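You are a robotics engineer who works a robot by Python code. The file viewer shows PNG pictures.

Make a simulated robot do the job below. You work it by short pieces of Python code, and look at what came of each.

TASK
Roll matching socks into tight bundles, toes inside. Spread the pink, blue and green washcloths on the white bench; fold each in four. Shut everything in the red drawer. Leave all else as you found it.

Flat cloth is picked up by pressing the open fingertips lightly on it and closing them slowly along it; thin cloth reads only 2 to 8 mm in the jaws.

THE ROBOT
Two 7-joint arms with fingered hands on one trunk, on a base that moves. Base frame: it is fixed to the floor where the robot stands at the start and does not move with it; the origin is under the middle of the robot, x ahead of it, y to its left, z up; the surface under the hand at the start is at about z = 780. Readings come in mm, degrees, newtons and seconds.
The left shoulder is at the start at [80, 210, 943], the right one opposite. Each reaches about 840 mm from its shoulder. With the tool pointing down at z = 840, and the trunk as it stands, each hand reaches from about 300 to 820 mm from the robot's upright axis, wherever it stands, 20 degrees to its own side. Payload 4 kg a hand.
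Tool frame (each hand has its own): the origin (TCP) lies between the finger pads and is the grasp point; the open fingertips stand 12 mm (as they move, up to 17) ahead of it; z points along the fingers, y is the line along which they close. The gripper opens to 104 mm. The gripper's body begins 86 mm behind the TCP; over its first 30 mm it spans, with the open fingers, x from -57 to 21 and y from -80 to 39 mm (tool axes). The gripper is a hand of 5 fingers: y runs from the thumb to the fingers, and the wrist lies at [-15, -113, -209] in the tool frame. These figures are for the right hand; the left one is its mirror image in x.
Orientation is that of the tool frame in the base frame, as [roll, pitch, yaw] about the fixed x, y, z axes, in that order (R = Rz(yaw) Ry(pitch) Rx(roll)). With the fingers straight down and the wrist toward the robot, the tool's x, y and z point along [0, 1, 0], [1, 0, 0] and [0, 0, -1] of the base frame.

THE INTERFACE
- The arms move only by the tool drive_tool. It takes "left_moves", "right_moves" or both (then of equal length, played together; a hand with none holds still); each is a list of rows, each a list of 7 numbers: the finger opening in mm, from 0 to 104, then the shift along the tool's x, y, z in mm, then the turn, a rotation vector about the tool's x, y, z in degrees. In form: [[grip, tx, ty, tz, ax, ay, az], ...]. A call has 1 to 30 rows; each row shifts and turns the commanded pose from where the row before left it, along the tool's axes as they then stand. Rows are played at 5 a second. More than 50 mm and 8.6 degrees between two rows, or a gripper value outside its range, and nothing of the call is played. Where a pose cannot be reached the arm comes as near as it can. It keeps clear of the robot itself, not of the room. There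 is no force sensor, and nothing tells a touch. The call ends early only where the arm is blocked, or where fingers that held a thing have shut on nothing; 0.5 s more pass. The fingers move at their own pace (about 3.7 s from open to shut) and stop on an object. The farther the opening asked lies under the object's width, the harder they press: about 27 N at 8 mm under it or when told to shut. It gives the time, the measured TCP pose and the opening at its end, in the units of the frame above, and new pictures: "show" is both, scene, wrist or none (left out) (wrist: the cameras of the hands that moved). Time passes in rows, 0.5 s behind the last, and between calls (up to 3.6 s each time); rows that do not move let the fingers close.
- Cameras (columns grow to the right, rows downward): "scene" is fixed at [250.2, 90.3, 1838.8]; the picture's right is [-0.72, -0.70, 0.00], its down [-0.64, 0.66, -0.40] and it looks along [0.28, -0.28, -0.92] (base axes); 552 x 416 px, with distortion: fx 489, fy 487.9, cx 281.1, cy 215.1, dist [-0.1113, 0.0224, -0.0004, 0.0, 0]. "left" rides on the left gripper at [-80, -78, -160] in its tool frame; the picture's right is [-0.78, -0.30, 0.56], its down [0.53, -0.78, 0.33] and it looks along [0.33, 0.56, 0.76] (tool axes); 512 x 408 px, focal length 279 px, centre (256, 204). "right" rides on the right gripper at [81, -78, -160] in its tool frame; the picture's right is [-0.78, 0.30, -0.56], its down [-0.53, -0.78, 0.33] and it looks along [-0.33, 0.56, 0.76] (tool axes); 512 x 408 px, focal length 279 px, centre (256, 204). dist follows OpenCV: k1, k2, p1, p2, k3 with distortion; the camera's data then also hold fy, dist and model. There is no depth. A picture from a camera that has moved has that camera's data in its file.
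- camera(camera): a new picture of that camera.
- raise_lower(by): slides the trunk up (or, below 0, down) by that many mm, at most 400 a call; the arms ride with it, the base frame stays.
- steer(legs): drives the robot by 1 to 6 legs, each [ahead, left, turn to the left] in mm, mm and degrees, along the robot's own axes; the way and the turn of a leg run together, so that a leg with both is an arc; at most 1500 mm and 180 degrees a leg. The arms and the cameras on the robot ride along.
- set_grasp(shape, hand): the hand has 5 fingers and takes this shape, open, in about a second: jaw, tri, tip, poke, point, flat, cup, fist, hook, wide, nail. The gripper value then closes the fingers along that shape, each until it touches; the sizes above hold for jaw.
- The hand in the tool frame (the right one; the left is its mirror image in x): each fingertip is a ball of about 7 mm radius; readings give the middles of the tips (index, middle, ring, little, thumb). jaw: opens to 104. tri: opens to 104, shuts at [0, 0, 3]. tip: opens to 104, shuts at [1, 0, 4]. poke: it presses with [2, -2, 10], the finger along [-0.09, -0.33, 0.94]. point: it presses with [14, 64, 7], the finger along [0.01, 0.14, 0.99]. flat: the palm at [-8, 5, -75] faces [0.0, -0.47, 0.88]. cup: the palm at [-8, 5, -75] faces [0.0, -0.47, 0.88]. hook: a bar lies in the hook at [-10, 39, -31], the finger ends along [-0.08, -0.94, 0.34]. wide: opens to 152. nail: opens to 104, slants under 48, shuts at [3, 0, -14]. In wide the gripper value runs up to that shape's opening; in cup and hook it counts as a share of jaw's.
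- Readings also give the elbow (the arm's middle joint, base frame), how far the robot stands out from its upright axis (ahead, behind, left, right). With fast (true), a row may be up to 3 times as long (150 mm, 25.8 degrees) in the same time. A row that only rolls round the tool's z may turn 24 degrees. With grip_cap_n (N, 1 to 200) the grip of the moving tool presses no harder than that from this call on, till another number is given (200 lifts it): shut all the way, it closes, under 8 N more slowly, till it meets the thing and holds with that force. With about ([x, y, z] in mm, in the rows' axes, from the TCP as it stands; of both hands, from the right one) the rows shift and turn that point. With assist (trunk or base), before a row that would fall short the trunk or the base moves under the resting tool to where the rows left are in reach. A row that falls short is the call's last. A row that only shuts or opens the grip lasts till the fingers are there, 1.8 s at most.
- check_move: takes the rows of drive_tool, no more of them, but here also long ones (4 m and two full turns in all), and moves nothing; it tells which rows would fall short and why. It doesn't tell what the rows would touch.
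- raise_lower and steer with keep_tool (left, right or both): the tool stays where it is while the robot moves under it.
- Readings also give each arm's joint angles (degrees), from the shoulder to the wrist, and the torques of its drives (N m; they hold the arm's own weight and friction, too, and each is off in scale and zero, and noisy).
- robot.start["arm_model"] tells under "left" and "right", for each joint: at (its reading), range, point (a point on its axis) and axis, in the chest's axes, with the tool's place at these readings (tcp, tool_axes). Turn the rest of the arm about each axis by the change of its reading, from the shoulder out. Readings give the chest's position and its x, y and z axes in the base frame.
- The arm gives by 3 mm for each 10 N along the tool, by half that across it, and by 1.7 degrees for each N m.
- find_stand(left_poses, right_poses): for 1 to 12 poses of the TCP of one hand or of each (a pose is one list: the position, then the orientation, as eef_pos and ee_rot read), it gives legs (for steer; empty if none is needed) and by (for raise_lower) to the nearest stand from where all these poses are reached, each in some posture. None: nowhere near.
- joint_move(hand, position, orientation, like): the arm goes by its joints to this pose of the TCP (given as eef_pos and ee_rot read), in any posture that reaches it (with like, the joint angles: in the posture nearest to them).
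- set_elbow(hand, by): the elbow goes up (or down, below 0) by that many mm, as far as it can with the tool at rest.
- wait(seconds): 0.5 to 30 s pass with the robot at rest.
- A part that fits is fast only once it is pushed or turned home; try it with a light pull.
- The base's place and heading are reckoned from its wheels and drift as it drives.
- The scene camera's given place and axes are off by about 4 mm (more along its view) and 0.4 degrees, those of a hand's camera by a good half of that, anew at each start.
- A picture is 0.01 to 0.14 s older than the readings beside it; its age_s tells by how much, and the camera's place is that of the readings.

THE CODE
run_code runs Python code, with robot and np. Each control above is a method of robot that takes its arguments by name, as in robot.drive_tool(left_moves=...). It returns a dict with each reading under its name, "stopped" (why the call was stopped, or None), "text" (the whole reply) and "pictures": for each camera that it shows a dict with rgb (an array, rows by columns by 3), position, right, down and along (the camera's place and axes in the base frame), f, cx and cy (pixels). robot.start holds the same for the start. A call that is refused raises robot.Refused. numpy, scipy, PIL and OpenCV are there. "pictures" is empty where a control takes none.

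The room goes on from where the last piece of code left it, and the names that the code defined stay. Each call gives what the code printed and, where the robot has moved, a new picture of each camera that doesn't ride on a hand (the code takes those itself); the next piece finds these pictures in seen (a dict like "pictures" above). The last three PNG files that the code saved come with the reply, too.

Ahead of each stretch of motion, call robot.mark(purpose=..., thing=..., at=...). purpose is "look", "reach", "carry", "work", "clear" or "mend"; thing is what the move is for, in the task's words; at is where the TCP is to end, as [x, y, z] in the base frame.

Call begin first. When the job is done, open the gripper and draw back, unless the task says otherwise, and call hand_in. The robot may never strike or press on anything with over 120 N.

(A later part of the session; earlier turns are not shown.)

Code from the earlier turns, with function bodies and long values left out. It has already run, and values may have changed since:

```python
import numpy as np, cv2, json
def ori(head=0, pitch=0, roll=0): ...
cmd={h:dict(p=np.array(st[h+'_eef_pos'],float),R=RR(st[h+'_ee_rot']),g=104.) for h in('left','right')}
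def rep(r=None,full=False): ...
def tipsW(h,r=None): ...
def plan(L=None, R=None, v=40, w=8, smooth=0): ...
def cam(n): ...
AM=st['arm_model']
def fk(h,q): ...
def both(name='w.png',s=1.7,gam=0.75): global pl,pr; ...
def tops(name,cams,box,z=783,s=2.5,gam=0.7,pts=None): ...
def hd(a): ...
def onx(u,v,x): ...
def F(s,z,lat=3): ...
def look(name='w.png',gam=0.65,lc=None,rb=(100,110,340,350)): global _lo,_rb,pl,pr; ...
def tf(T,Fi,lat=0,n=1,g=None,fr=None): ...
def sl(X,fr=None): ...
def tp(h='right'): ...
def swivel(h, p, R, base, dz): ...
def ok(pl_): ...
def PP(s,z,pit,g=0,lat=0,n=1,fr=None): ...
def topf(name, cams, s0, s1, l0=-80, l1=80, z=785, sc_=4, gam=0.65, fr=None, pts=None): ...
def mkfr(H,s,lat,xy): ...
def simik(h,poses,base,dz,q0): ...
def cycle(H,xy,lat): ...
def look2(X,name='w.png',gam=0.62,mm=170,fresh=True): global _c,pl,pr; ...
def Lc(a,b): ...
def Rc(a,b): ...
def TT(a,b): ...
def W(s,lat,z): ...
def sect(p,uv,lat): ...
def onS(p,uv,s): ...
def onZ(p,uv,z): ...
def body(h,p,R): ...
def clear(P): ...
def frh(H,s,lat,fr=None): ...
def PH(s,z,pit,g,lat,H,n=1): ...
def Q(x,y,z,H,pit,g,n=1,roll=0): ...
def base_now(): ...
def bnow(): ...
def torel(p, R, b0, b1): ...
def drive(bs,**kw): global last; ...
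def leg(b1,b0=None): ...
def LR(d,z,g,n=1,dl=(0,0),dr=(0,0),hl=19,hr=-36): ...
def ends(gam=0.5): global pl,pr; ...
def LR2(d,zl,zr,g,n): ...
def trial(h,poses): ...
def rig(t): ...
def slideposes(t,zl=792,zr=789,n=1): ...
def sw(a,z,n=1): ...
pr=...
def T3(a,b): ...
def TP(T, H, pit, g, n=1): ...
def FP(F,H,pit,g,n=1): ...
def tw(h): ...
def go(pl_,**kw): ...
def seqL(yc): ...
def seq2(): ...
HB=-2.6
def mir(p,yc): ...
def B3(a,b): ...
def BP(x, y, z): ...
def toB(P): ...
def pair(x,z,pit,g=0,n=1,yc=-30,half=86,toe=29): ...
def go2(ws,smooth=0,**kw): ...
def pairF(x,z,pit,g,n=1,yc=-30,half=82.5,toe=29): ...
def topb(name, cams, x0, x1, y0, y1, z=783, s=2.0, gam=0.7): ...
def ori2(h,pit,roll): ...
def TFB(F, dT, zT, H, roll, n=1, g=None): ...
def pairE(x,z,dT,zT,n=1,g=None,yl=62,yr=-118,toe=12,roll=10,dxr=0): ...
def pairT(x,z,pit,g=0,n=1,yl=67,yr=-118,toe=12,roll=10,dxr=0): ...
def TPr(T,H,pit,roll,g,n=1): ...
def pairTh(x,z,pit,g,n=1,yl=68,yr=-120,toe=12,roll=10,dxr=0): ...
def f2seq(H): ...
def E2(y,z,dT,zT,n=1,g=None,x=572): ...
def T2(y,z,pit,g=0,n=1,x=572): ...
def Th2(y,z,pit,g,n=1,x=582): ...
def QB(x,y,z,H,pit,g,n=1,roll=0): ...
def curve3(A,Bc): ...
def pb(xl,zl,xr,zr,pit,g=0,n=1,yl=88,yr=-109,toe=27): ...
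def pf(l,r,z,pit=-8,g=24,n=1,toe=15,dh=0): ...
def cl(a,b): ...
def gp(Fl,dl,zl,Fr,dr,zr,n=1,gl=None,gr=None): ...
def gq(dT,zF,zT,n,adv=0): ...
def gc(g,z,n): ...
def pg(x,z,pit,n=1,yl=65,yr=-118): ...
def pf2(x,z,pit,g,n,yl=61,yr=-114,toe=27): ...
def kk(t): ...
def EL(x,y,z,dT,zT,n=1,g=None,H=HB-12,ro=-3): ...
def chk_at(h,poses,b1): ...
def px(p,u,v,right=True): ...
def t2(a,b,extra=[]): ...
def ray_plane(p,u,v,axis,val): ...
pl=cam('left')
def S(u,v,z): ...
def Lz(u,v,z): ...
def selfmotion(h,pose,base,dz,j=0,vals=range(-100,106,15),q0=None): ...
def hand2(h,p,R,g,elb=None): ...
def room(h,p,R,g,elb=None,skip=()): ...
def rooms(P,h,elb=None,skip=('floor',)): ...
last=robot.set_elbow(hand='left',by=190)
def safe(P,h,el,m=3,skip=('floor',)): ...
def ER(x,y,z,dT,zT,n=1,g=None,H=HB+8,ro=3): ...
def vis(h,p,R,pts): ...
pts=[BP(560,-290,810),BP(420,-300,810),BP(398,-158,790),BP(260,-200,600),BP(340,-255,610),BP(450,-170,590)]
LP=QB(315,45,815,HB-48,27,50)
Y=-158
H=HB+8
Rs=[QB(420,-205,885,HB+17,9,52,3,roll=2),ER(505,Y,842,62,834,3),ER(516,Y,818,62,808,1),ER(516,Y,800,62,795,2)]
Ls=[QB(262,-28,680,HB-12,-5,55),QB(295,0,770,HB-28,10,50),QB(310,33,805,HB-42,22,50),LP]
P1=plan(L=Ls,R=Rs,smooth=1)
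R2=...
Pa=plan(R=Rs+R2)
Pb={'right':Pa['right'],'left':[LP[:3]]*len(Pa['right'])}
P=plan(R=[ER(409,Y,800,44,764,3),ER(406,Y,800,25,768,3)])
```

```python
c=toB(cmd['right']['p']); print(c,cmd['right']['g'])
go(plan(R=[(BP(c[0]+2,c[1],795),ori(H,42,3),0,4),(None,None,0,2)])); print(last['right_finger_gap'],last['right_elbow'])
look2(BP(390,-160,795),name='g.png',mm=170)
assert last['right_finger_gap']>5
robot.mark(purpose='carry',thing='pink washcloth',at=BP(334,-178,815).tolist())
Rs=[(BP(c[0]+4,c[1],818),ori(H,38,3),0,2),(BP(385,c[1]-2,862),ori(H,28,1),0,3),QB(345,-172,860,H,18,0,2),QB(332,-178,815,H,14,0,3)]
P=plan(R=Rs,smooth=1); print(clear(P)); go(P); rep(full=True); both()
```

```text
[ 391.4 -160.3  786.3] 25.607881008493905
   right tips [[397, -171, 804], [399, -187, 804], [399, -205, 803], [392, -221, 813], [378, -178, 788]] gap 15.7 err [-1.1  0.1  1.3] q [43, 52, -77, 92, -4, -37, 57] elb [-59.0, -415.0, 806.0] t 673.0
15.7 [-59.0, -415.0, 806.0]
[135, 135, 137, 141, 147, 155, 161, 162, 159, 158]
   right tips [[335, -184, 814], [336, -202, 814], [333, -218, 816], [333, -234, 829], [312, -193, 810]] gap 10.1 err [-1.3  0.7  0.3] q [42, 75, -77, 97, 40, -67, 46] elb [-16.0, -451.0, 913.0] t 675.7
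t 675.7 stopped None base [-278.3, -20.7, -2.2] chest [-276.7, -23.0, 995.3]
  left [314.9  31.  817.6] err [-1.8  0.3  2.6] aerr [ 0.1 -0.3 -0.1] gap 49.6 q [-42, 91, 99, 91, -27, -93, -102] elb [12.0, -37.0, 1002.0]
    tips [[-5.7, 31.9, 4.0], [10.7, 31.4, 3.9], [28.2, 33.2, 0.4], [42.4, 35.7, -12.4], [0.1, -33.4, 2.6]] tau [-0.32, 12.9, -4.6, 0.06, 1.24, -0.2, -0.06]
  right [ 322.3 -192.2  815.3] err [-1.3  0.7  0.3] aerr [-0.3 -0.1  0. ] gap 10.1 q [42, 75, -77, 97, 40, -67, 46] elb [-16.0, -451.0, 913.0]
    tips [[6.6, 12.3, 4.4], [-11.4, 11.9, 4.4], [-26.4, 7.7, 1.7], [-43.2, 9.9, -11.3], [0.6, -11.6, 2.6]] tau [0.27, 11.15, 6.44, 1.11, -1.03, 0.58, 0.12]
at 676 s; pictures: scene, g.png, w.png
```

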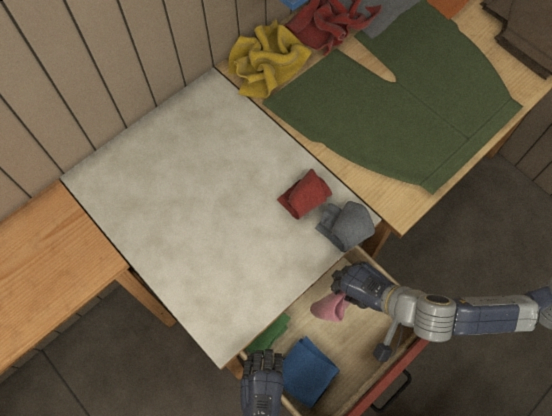

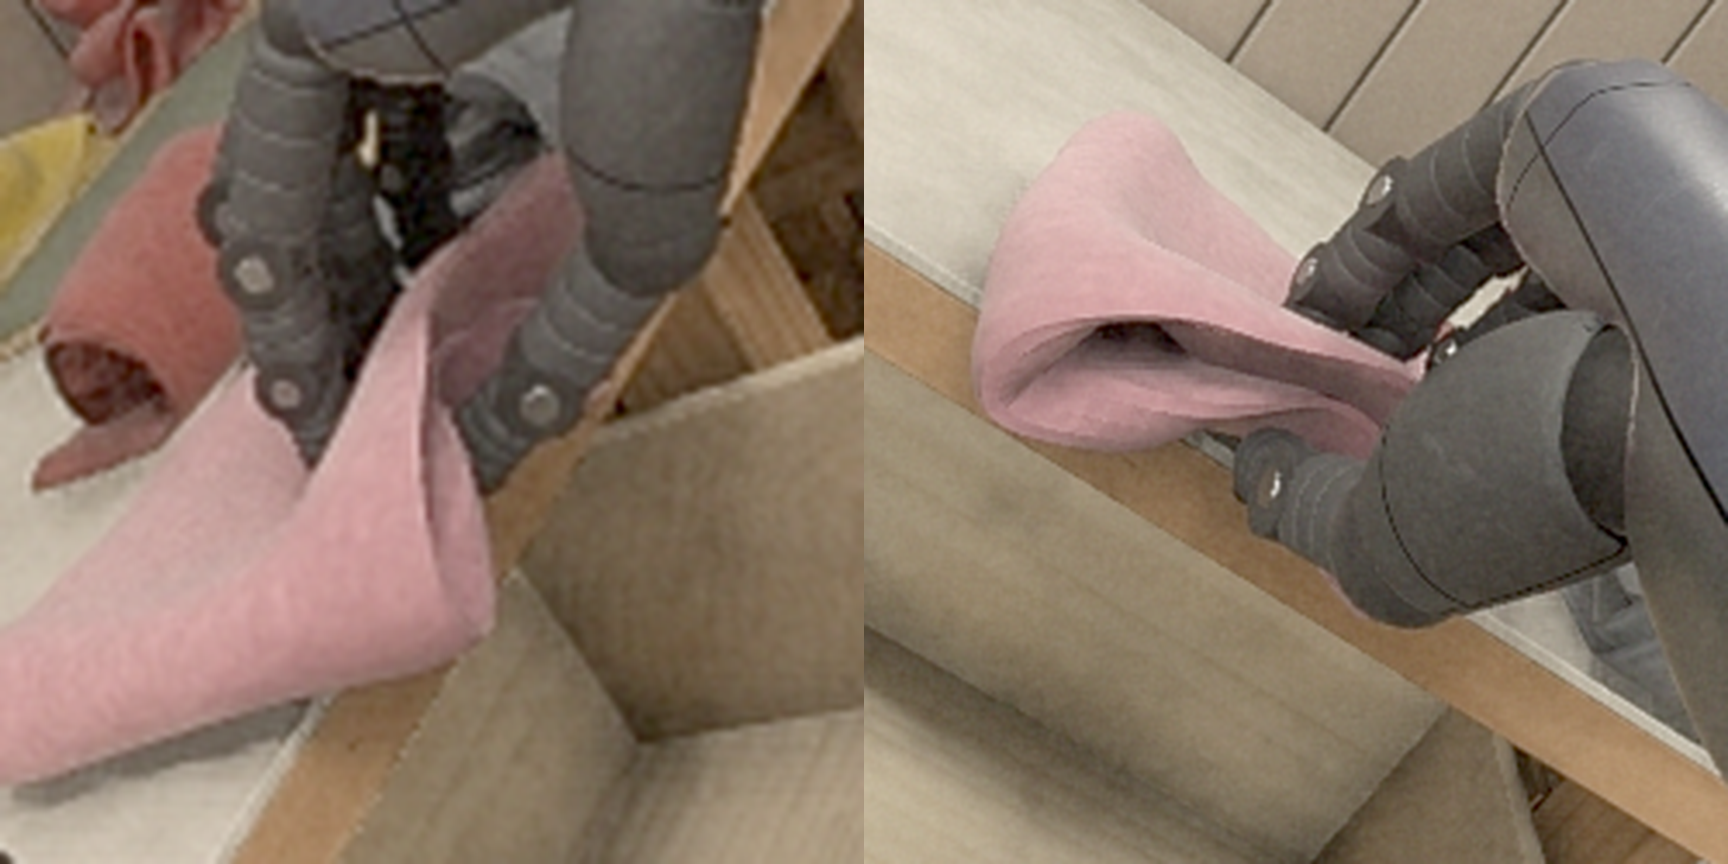

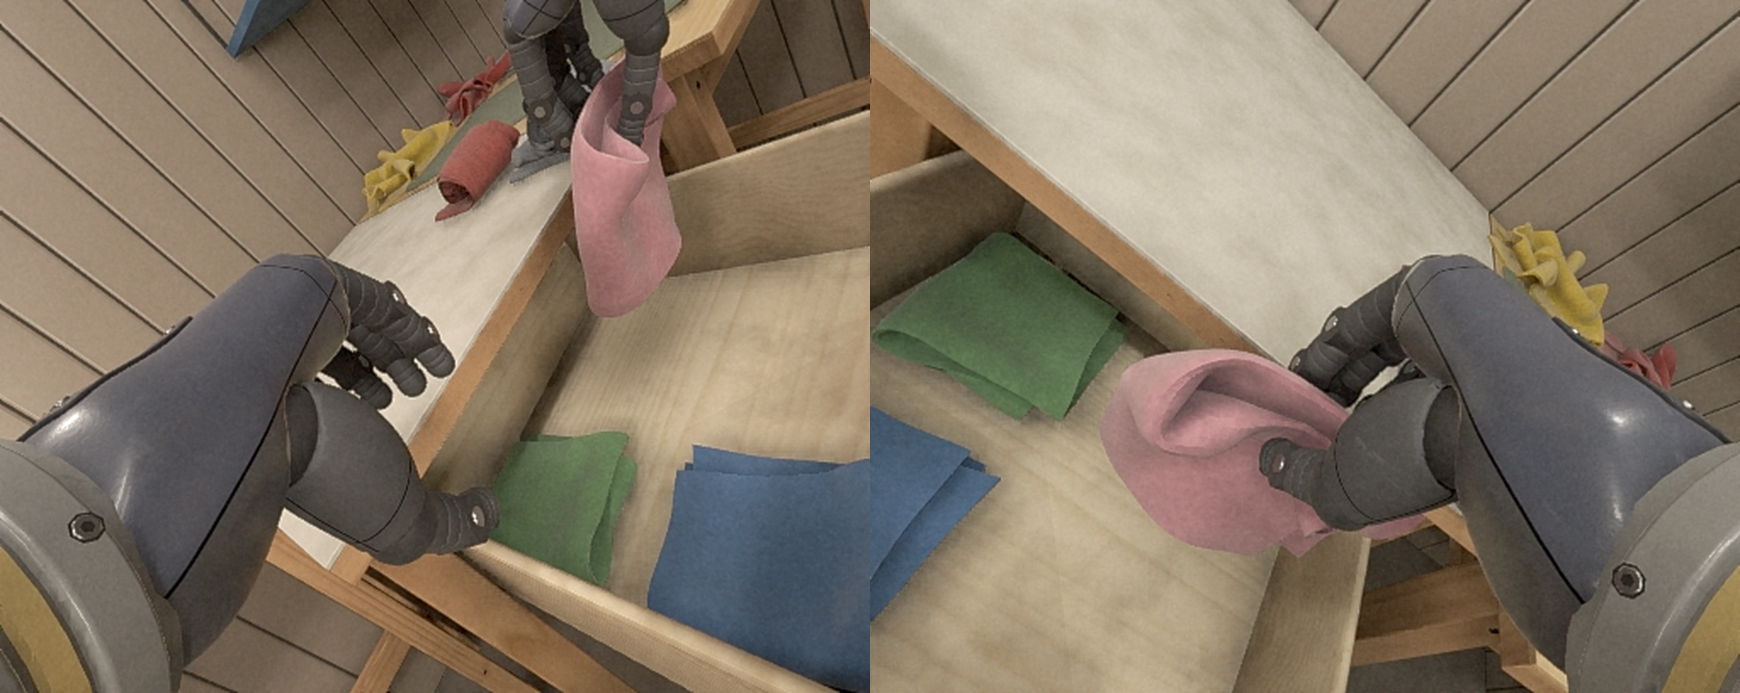

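```python
robot.mark(purpose='carry',thing='pink washcloth',at=BP(266,-186,621).tolist())
Rs=[QB(334,-181,755,H,15,0),QB(347,-181,712,H,22,0),QB(360,-180,692,H,26,0,2)]
P=plan(R=Rs,v=30,smooth=1); safe(P,'right',np.array([-80,-400,760]),m=0); go(P); rep(); look2(BP(350,-180,630),mm=240,gam=0.7)
```

```text
room (14, 'fing', 'slab')
   right tips [[364, -188, 696], [364, -206, 695], [360, -222, 695], [357, -240, 707], [342, -196, 685]] gap 9.8 err [-1.2 -0.1  0.7] q [47, 53, -88, 89, 6, -43, 55] elb [-66.0, -430.0, 816.0] t 677.9
t 677.9 stopped None base [-278.3, -20.7, -2.2] chest [-276.8, -23.0, 994.8]
  left [314.9  30.9 817.3] err [-1.8  0.2  2.3] aerr [ 0.1 -0.3 -0.1] gap 49.6 q [-41, 91, 99, 91, -27, -93, -102] elb [12.0, -37.0, 1002.0]
  right [ 350.3 -196.2  692.7] err [-1.2 -0.1  0.7] aerr [ 0.  0. -0.] gap 9.8 q [47, 53, -88, 89, 6, -43, 55] elb [-66.0, -430.0, 816.0]
at 678 s; pictures: scene, w.png
```

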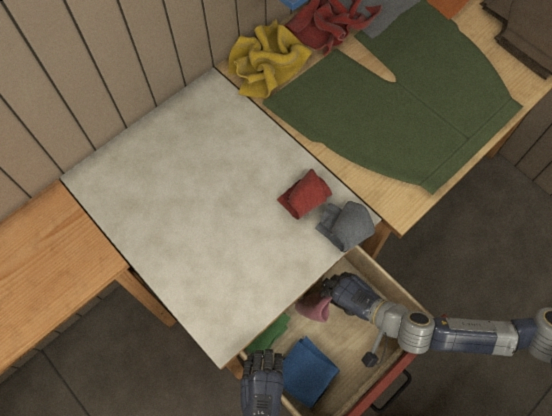

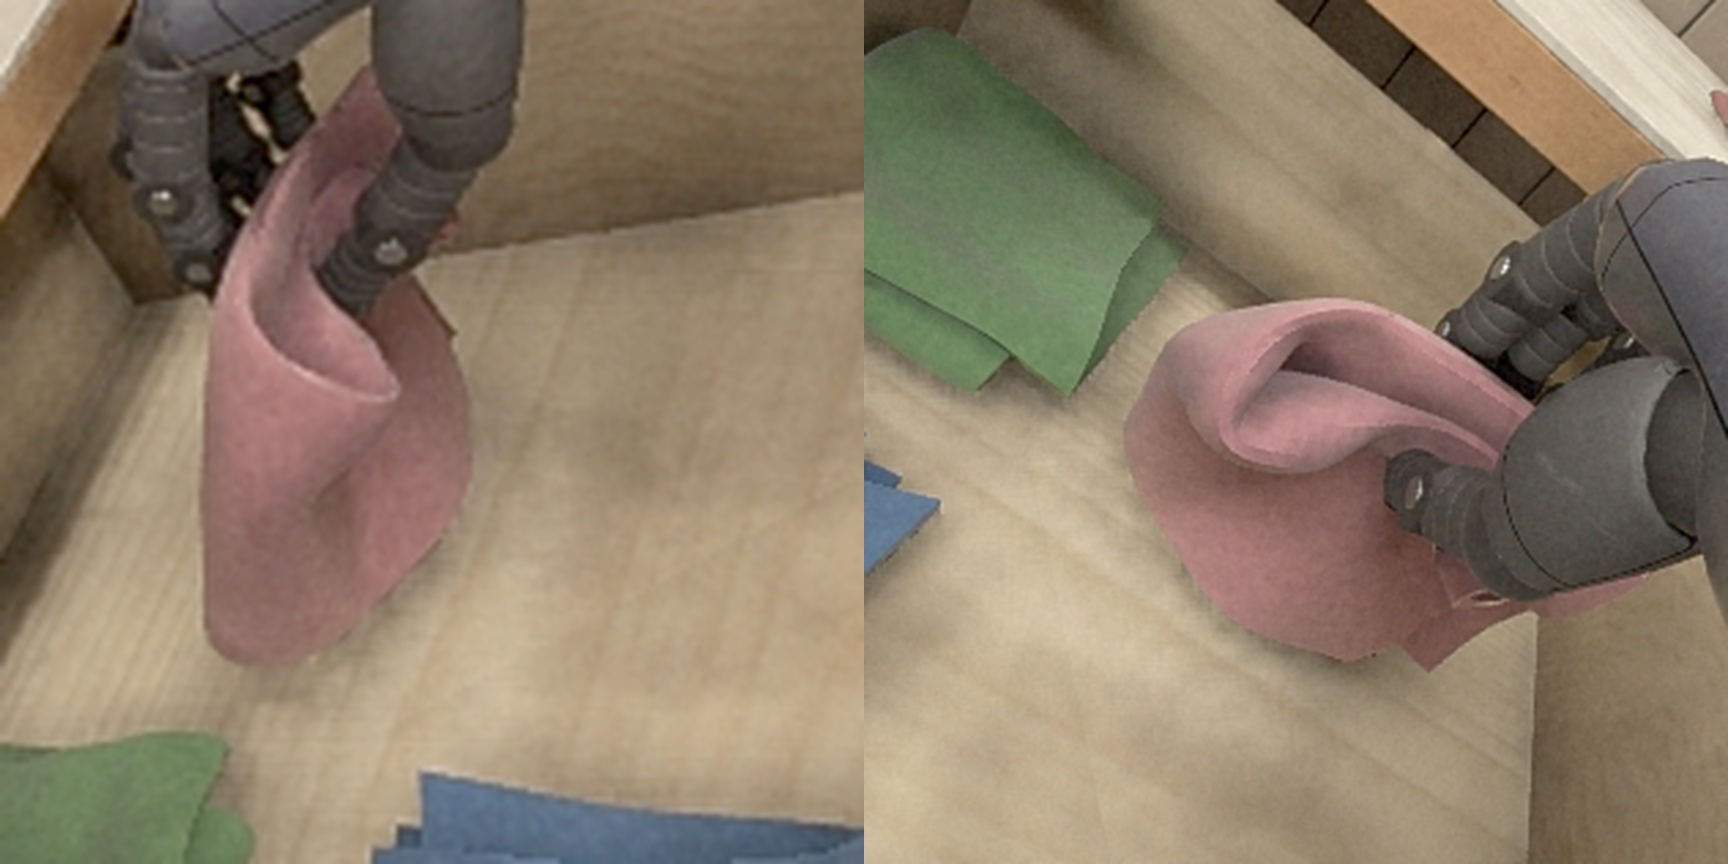

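```python
R2=[QB(345,-181,683,H,22,0),QB(314,-183,663,H,14,0),QB(284,-185,642,H,6,0),QB(267,-186,622,H,0,0)]
P=plan(R=R2,v=16); safe(P,'right',np.array([-80,-430,780])); go(P); rep(); look2(BP(290,-185,610),mm=240,gam=0.7)
topb('t.png',[pl,pr,cam('scene')],160,460,-320,-60,z=592,s=2)
```

```text
room (16, 'cam', 'panel')
   right tips [[270, -191, 619], [270, -208, 617], [267, -223, 621], [270, -240, 634], [245, -198, 620]] gap 9.8 err [-1.2  0.2  0.6] q [48, 58, -94, 92, 32, -60, 46] elb [-60.0, -443.0, 835.0] t 681.2
t 681.2 stopped None base [-278.3, -20.7, -2.2] chest [-276.8, -23.0, 994.2]
  left [314.9  30.9 817.3] err [-1.8  0.2  2.3] aerr [ 0.1 -0.3 -0.1] gap 49.6 q [-41, 91, 99, 91, -27, -93, -102] elb [12.0, -37.0, 1001.0]
  right [ 257.1 -197.7  622.6] err [-1.2  0.2  0.6] aerr [-0.2  0.2 -0. ] gap 9.8 q [48, 58, -94, 92, 32, -60, 46] elb [-60.0, -443.0, 835.0]
at 681 s; pictures: scene, w.png, t.png
```

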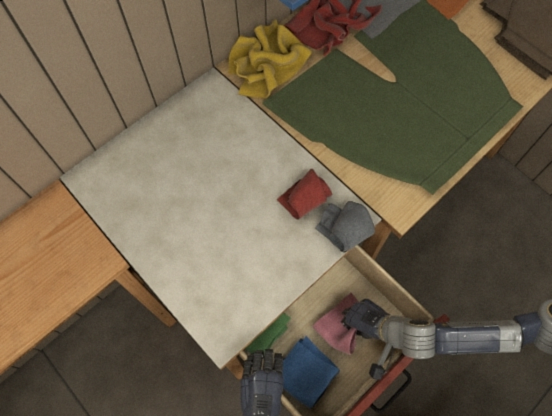

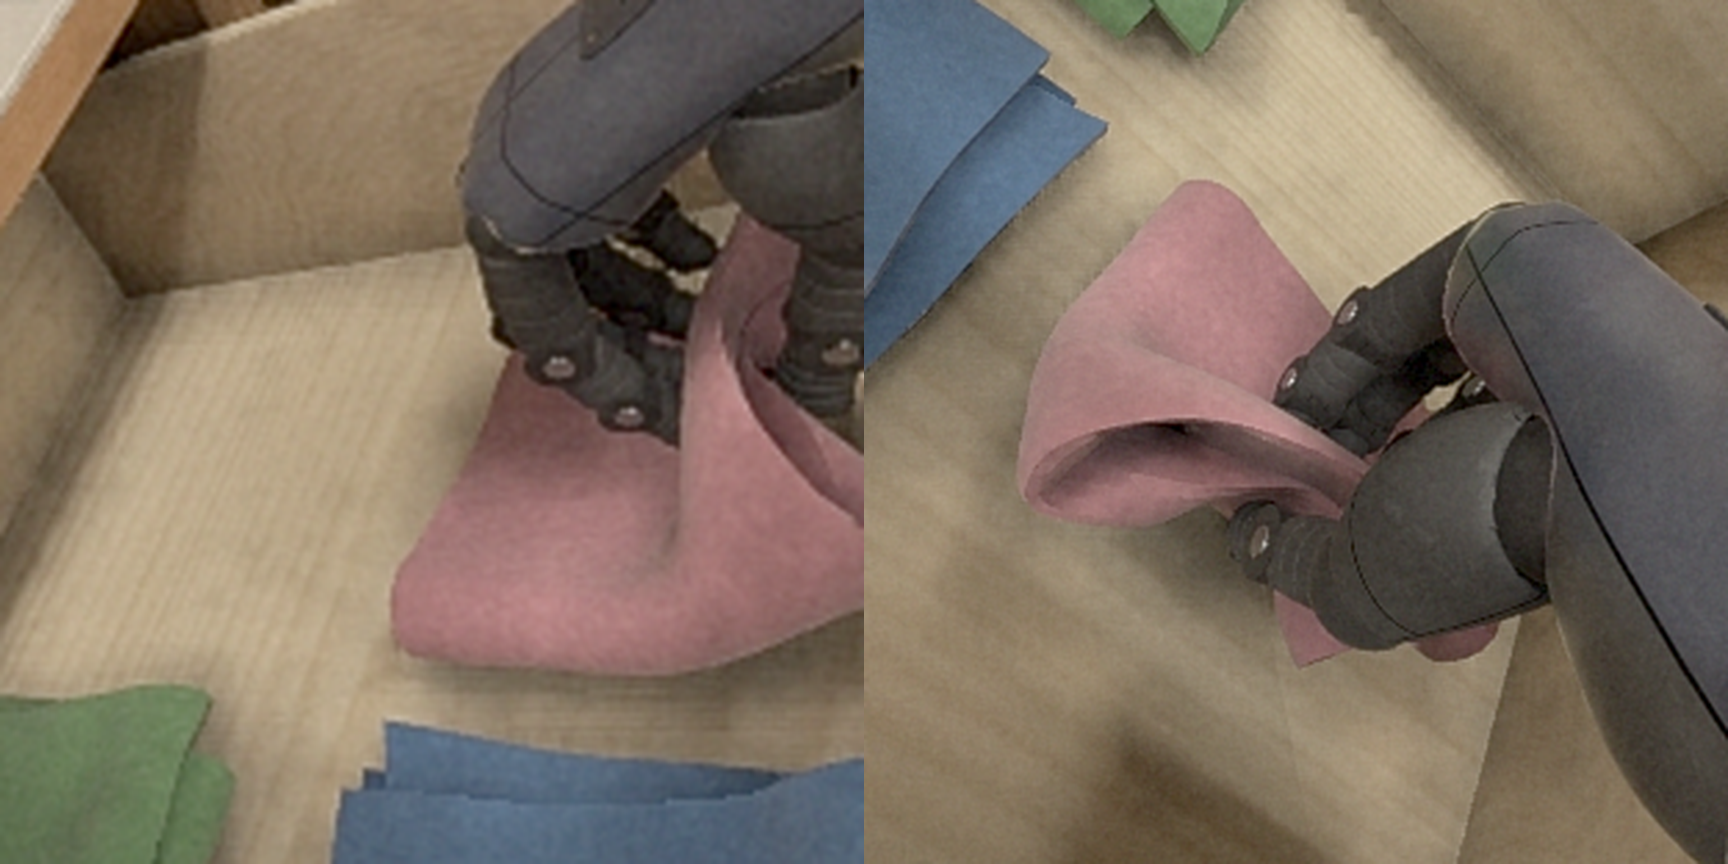

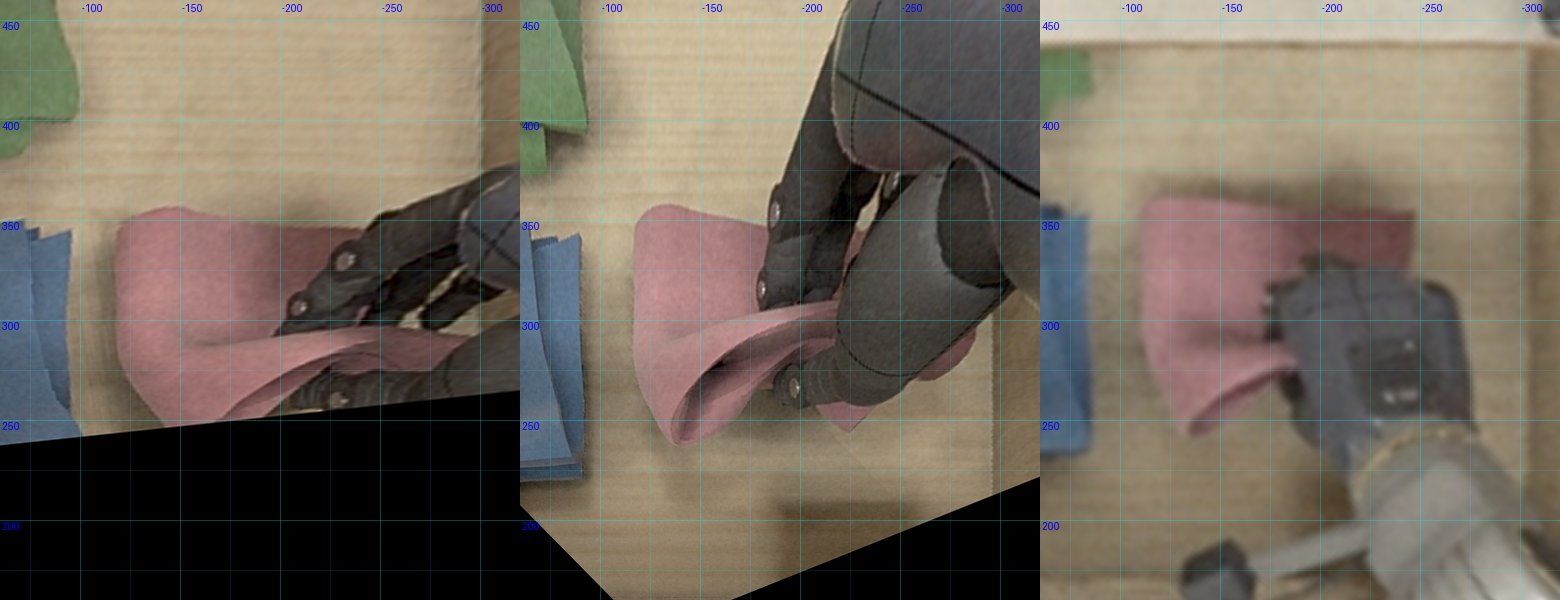

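```python
robot.mark(purpose='clear',thing='pink washcloth',at=BP(236,-189,628).tolist())
el=np.array(last['right_elbow'])
R2=[FP(BP(275,-184,620),H,-4,18,3),FP(BP(273,-184,617),H,-11,42,5),FP(BP(272,-184,617),H,-14,54,2)]
P=plan(R=R2); safe(P,'right',el+[0,0,-10]); go(P); rep(); both()
topb('t.png',[pl,pr,cam('scene')],160,460,-320,-60,z=598,s=2)
```

```text
room (19, 'cam', 'panel')
   right tips [[261, -190, 617], [263, -206, 617], [267, -224, 619], [273, -238, 632], [196, -202, 634]] gap 52.3 err [-0.9  0.4  0.2] q [43, 63, -91, 89, 47, -71, 41] elb [-35.0, -439.0, 858.0] t 683.7
t 683.7 stopped None base [-278.3, -20.7, -2.2] chest [-276.8, -23.1, 995.3]
  left [314.9  30.9 817.3] err [-1.8  0.2  2.3] aerr [ 0.1 -0.3 -0.1] gap 49.6 q [-41, 91, 99, 91, -27, -93, -102] elb [12.0, -37.0, 1002.0]
  right [ 230.5 -198.8  629.1] err [-0.9  0.4  0.2] aerr [-0.1 -0.3 -0.1] gap 52.3 q [43, 63, -91, 89, 47, -71, 41] elb [-35.0, -439.0, 858.0]
at 684 s; pictures: scene, w.png, t.png
```

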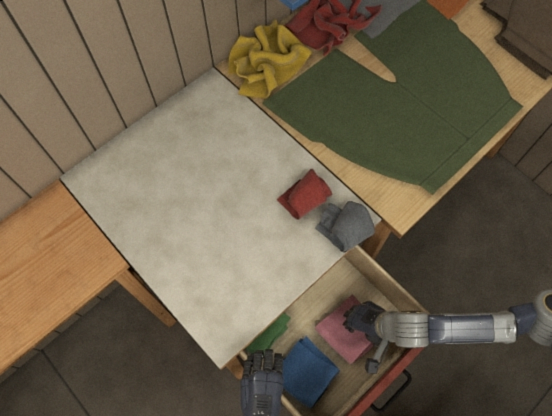

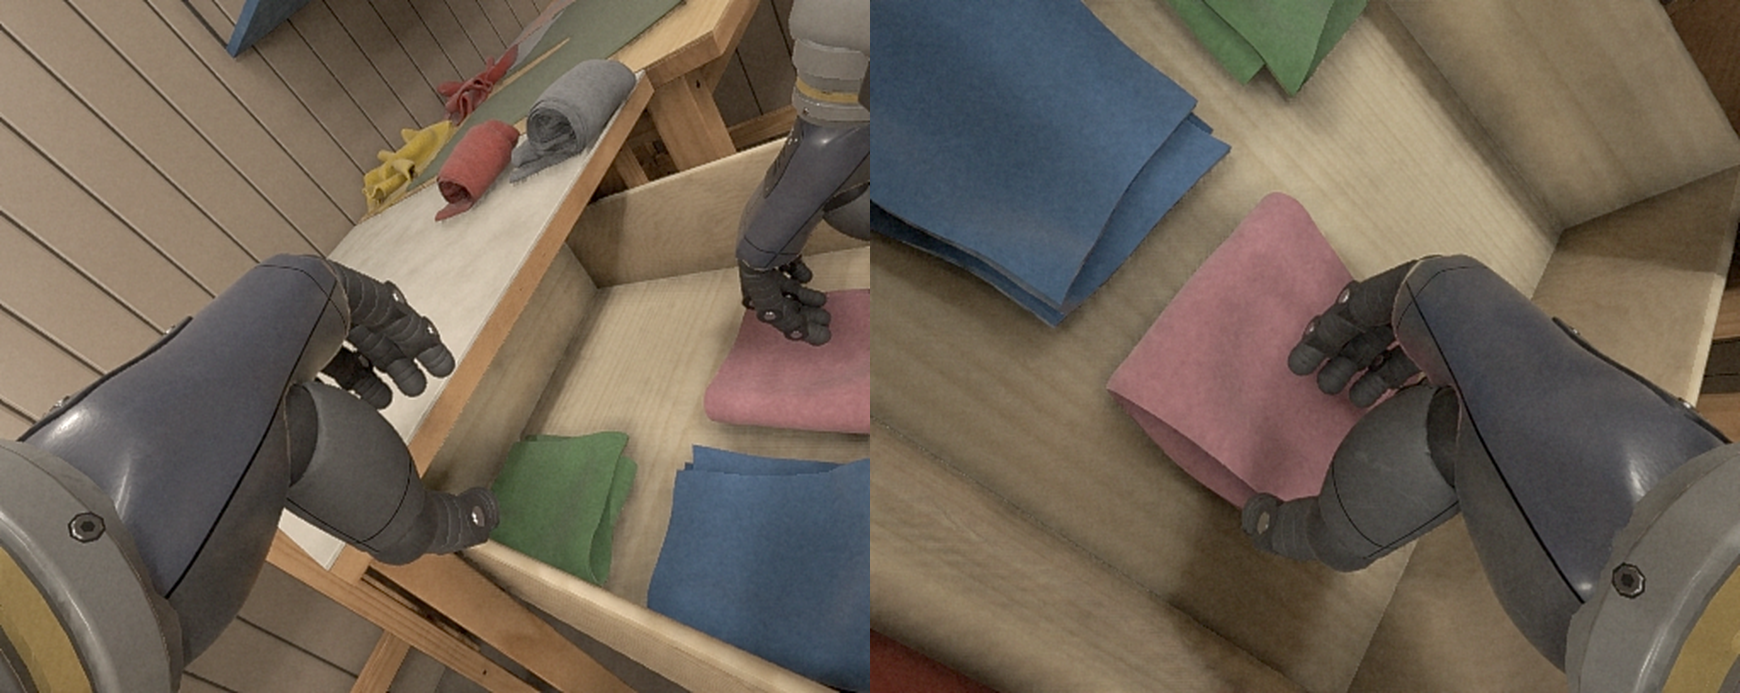

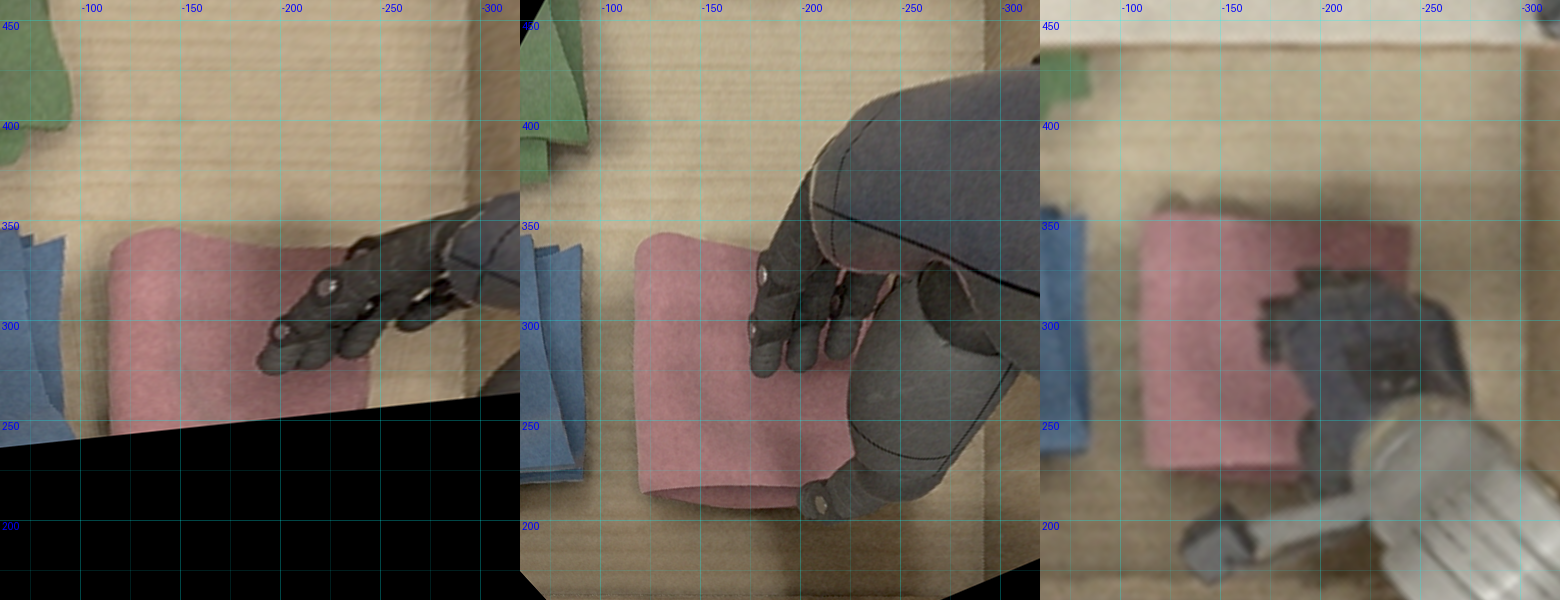

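```python
print(AM['right']['range'])
R3=[QB(262,-178,626,H,-6,32,3),QB(275,-176,614,H,0,16,3),QB(276,-176,600,H,0,16,3),QB(320,-176,600,H,3,16,3),QB(400,-178,600,H,11,12,5),QB(450,-180,600.5,H,17,10,4)]
P=plan(R=R3); print(ok(P))
for ez in(760,800,840,880): print(ez,min(rooms(P,'right',np.array([0,-400,ez]))), rooms(P,'right',np.array([0,-400,ez]))[-1])
o=simik('right',[(cmd['right']['p'],cmd['right']['R'])]+P['right'],bnow(),52,last['right_joint angles'])
for e,q,el_ in o[::4]+[o[-1]]: print(round(e,1),np.round(q),np.round(el_))
```

```text
[[-107.0, 107.0], [-66.0, 124.0], [-147.0, 147.0], [2.0, 147.0], [-164.0, 164.0], [-115.0, 115.0], [-172.0, 172.0]]
True
760 (-31, 'arm', 'panel') (-31, 'arm', 'panel')
800 (-10, 'arm', 'panel') (-10, 'arm', 'panel')
840 (9, 'flange', 'panel') (11, 'arm', 'panel')
880 (9, 'flange', 'panel') (11, 'palm', 'slab')
0.0 [ 43.  62. -90.  88.  48. -71.  40.] [ -34. -437.  856.]
0.0 [ 44.  54. -87.  89.  33. -65.  40.] [ -54. -422.  818.]
0.0 [ 45.  44. -82.  88.  24. -62.  34.] [ -79. -398.  779.]
0.0 [ 38.  43. -73.  78.  23. -57.  30.] [ -63. -378.  775.]
0.0 [ 30.  46. -67.  65.  22. -45.  28.] [ -36. -360.  783.]
0.0 [ 22.  49. -62.  52.  22. -33.  26.] [ -12. -342.  793.]
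0.0 [ 21.  50. -61.  48.  22. -30.  26.] [  -6. -337.  797.]
at 684 s; pictures: scene
```

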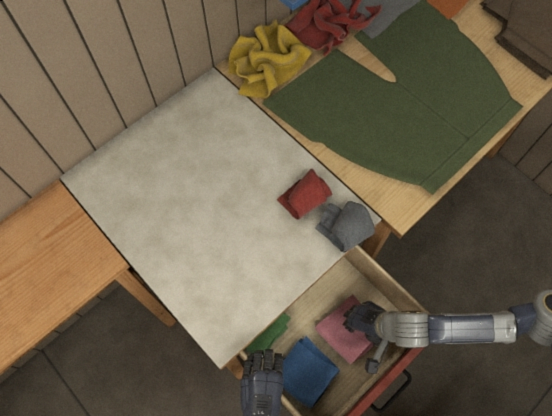

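```python
robot.mark(purpose='carry',thing='pink washcloth',at=BP(450,-180,600).tolist())
last=robot.set_elbow(hand='right',by=100); rep()
el=np.array(last['right_elbow']); assert el[2]>920
P=plan(R=R3[:4]); safe(P,'right',el+[0,20,-90]); go(P); rep(); both()
topb('t.png',[pl,pr,cam('scene')],200,500,-320,-60,z=598,s=2)
```

```text
t 684.8 stopped None base [-278.3, -20.7, -2.2] chest [-276.8, -22.9, 996.3]
  left [314.8  31.1 817.2] err [-1.9  0.4  2.2] aerr [ 0.1 -0.3 -0.1] gap 49.6 q [-41, 90, 99, 91, -27, -93, -102] elb [12.0, -37.0, 1002.0]
  right [ 230.7 -198.6  629.2] err [-0.7  0.6  0.3] aerr [-0.2 -0.3 -0.1] gap 52.4 q [40, 81, -109, 89, 61, -56, 54] elb [1.0, -448.0, 957.0]
room (9, 'flange', 'panel')
   right tips [[320, -183, 599], [324, -200, 599], [322, -216, 601], [325, -232, 615], [299, -191, 599]] gap 12.7 err [-1.2  0.3  1.4] q [36, 74, -111, 79, 38, -42, 65] elb [8.0, -430.0, 919.0] t 687.6
t 687.6 stopped None base [-278.3, -20.7, -2.2] chest [-276.9, -22.9, 994.4]
  left [314.7  31.  817.4] err [-2.   0.3  2.4] aerr [ 0.1 -0.3 -0.1] gap 49.6 q [-42, 91, 99, 91, -27, -93, -102] elb [12.0, -37.0, 1001.0]
  right [ 310.5 -190.   601.4] err [-1.2  0.3  1.4] aerr [-0.2 -0.  -0. ] gap 12.7 q [36, 74, -111, 79, 38, -42, 65] elb [8.0, -430.0, 919.0]
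at 688 s; pictures: scene, w.png, t.png
```

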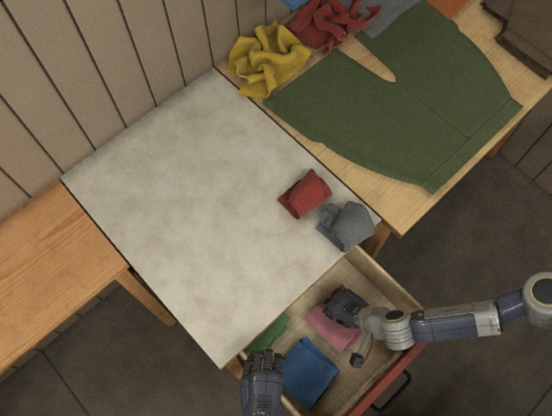

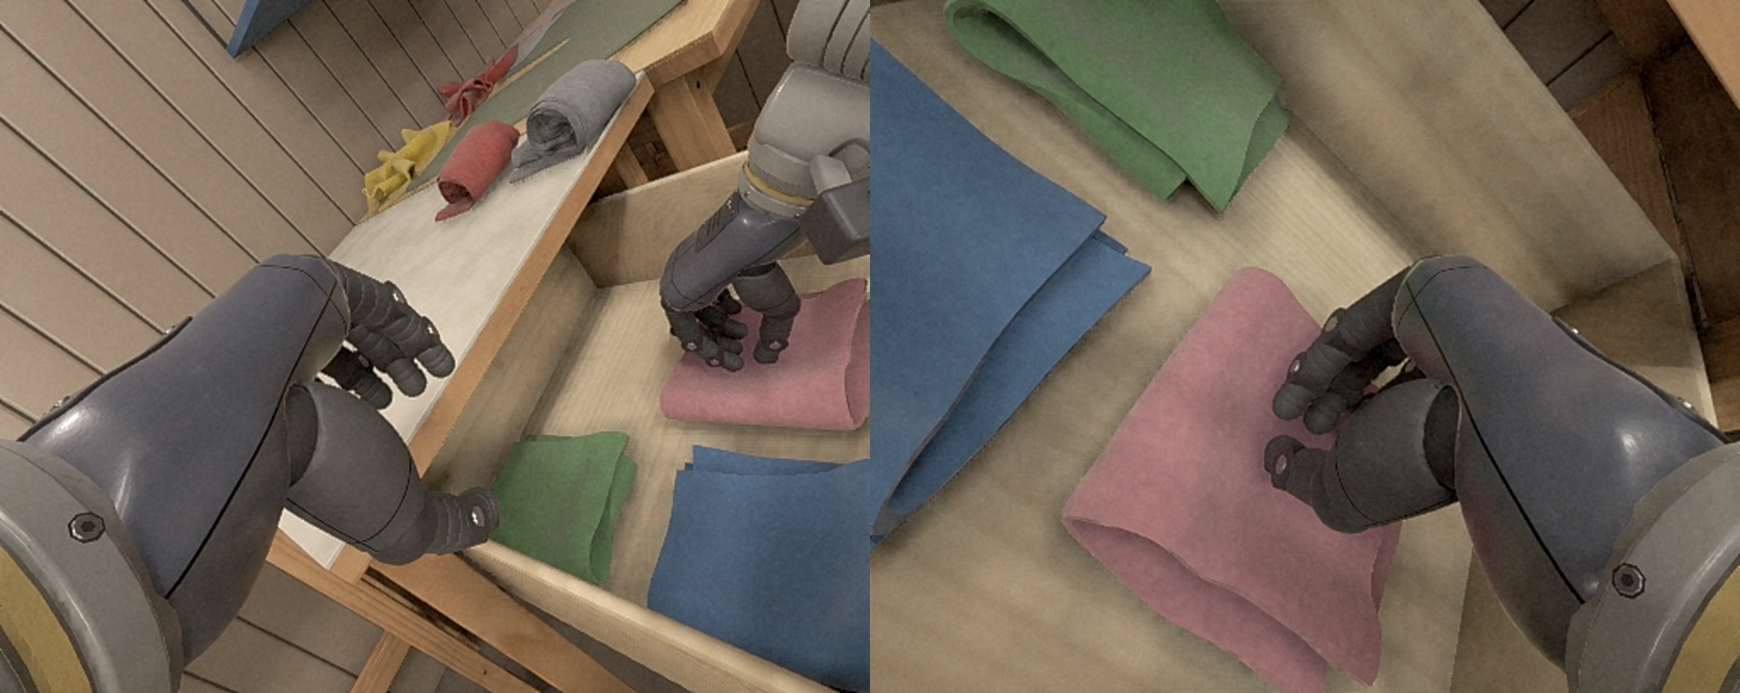

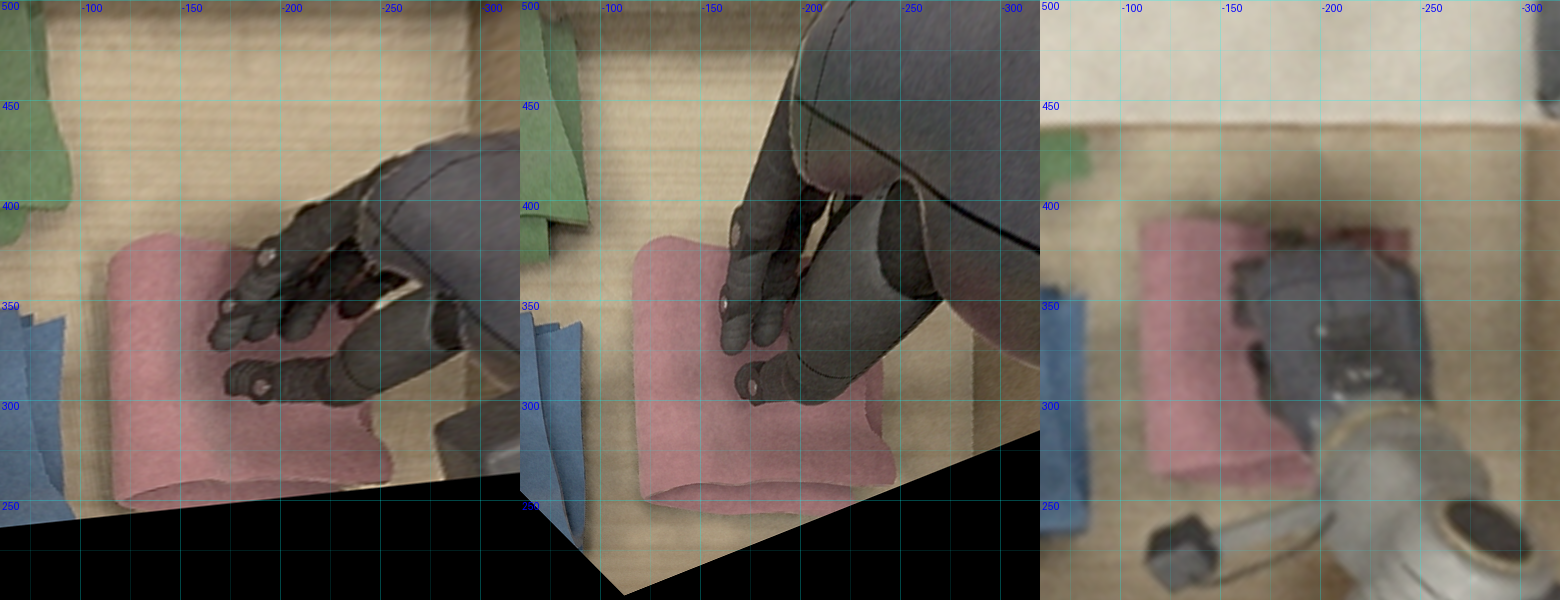

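```python
el=np.array(last['right_elbow'])
P=plan(R=[QB(400,-169,599,H,11,12,5),QB(430,-167,599.5,H,15,11,2)]); safe(P,'right',el+[30,30,-50]); go(P); rep()
el=np.array(last['right_elbow'])
P=plan(R=[QB(456,-166,600,H,18,10,3)]); safe(P,'right',el+[10,10,-10]); go(P); rep(); both()
topb('t.png',[pl,pr],300,560,-320,-60,z=598,s=2)
```

```text
room (17, 'palm', 'slab')
   right tips [[432, -178, 599], [434, -195, 600], [432, -213, 604], [432, -226, 615], [414, -186, 597]] gap 9.8 err [-0.7  1.1  1.4] q [24, 69, -105, 54, 29, -27, 66] elb [35.0, -380.0, 894.0] t 689.5
t 689.5 stopped None base [-278.3, -20.7, -2.2] chest [-276.7, -22.8, 994.6]
  left [314.9  31.1 817.2] err [-1.8  0.4  2.2] aerr [ 0.1 -0.3 -0.1] gap 49.6 q [-42, 91, 99, 91, -27, -93, -102] elb [12.0, -37.0, 1001.0]
  right [ 421.3 -185.2  600.9] err [-0.7  1.1  1.4] aerr [-0.   0.1  0.2] gap 9.8 q [24, 69, -105, 54, 29, -27, 66] elb [35.0, -380.0, 894.0]
room (12, 'palm', 'slab')
   right tips [[458, -180, 602], [458, -196, 601], [460, -213, 605], [459, -227, 618], [435, -188, 594]] gap 10.8 err [-1.9  0.4  1.5] q [21, 68, -102, 47, 26, -23, 67] elb [40.0, -364.0, 886.0] t 690.4
t 690.4 stopped None base [-278.3, -20.7, -2.2] chest [-276.9, -22.8, 994.7]
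  left [314.7  31.1 817.4] err [-2.   0.4  2.4] aerr [ 0.1 -0.3 -0.1] gap 49.6 q [-42, 91, 99, 91, -27, -93, -102] elb [12.0, -37.0, 1002.0]
  right [ 446.1 -186.1  601.5] err [-1.9  0.4  1.5] aerr [-0.1  0.1 -0.1] gap 10.8 q [21, 68, -102, 47, 26, -23, 67] elb [40.0, -364.0, 886.0]
at 690 s; pictures: scene, w.png, t.png
```

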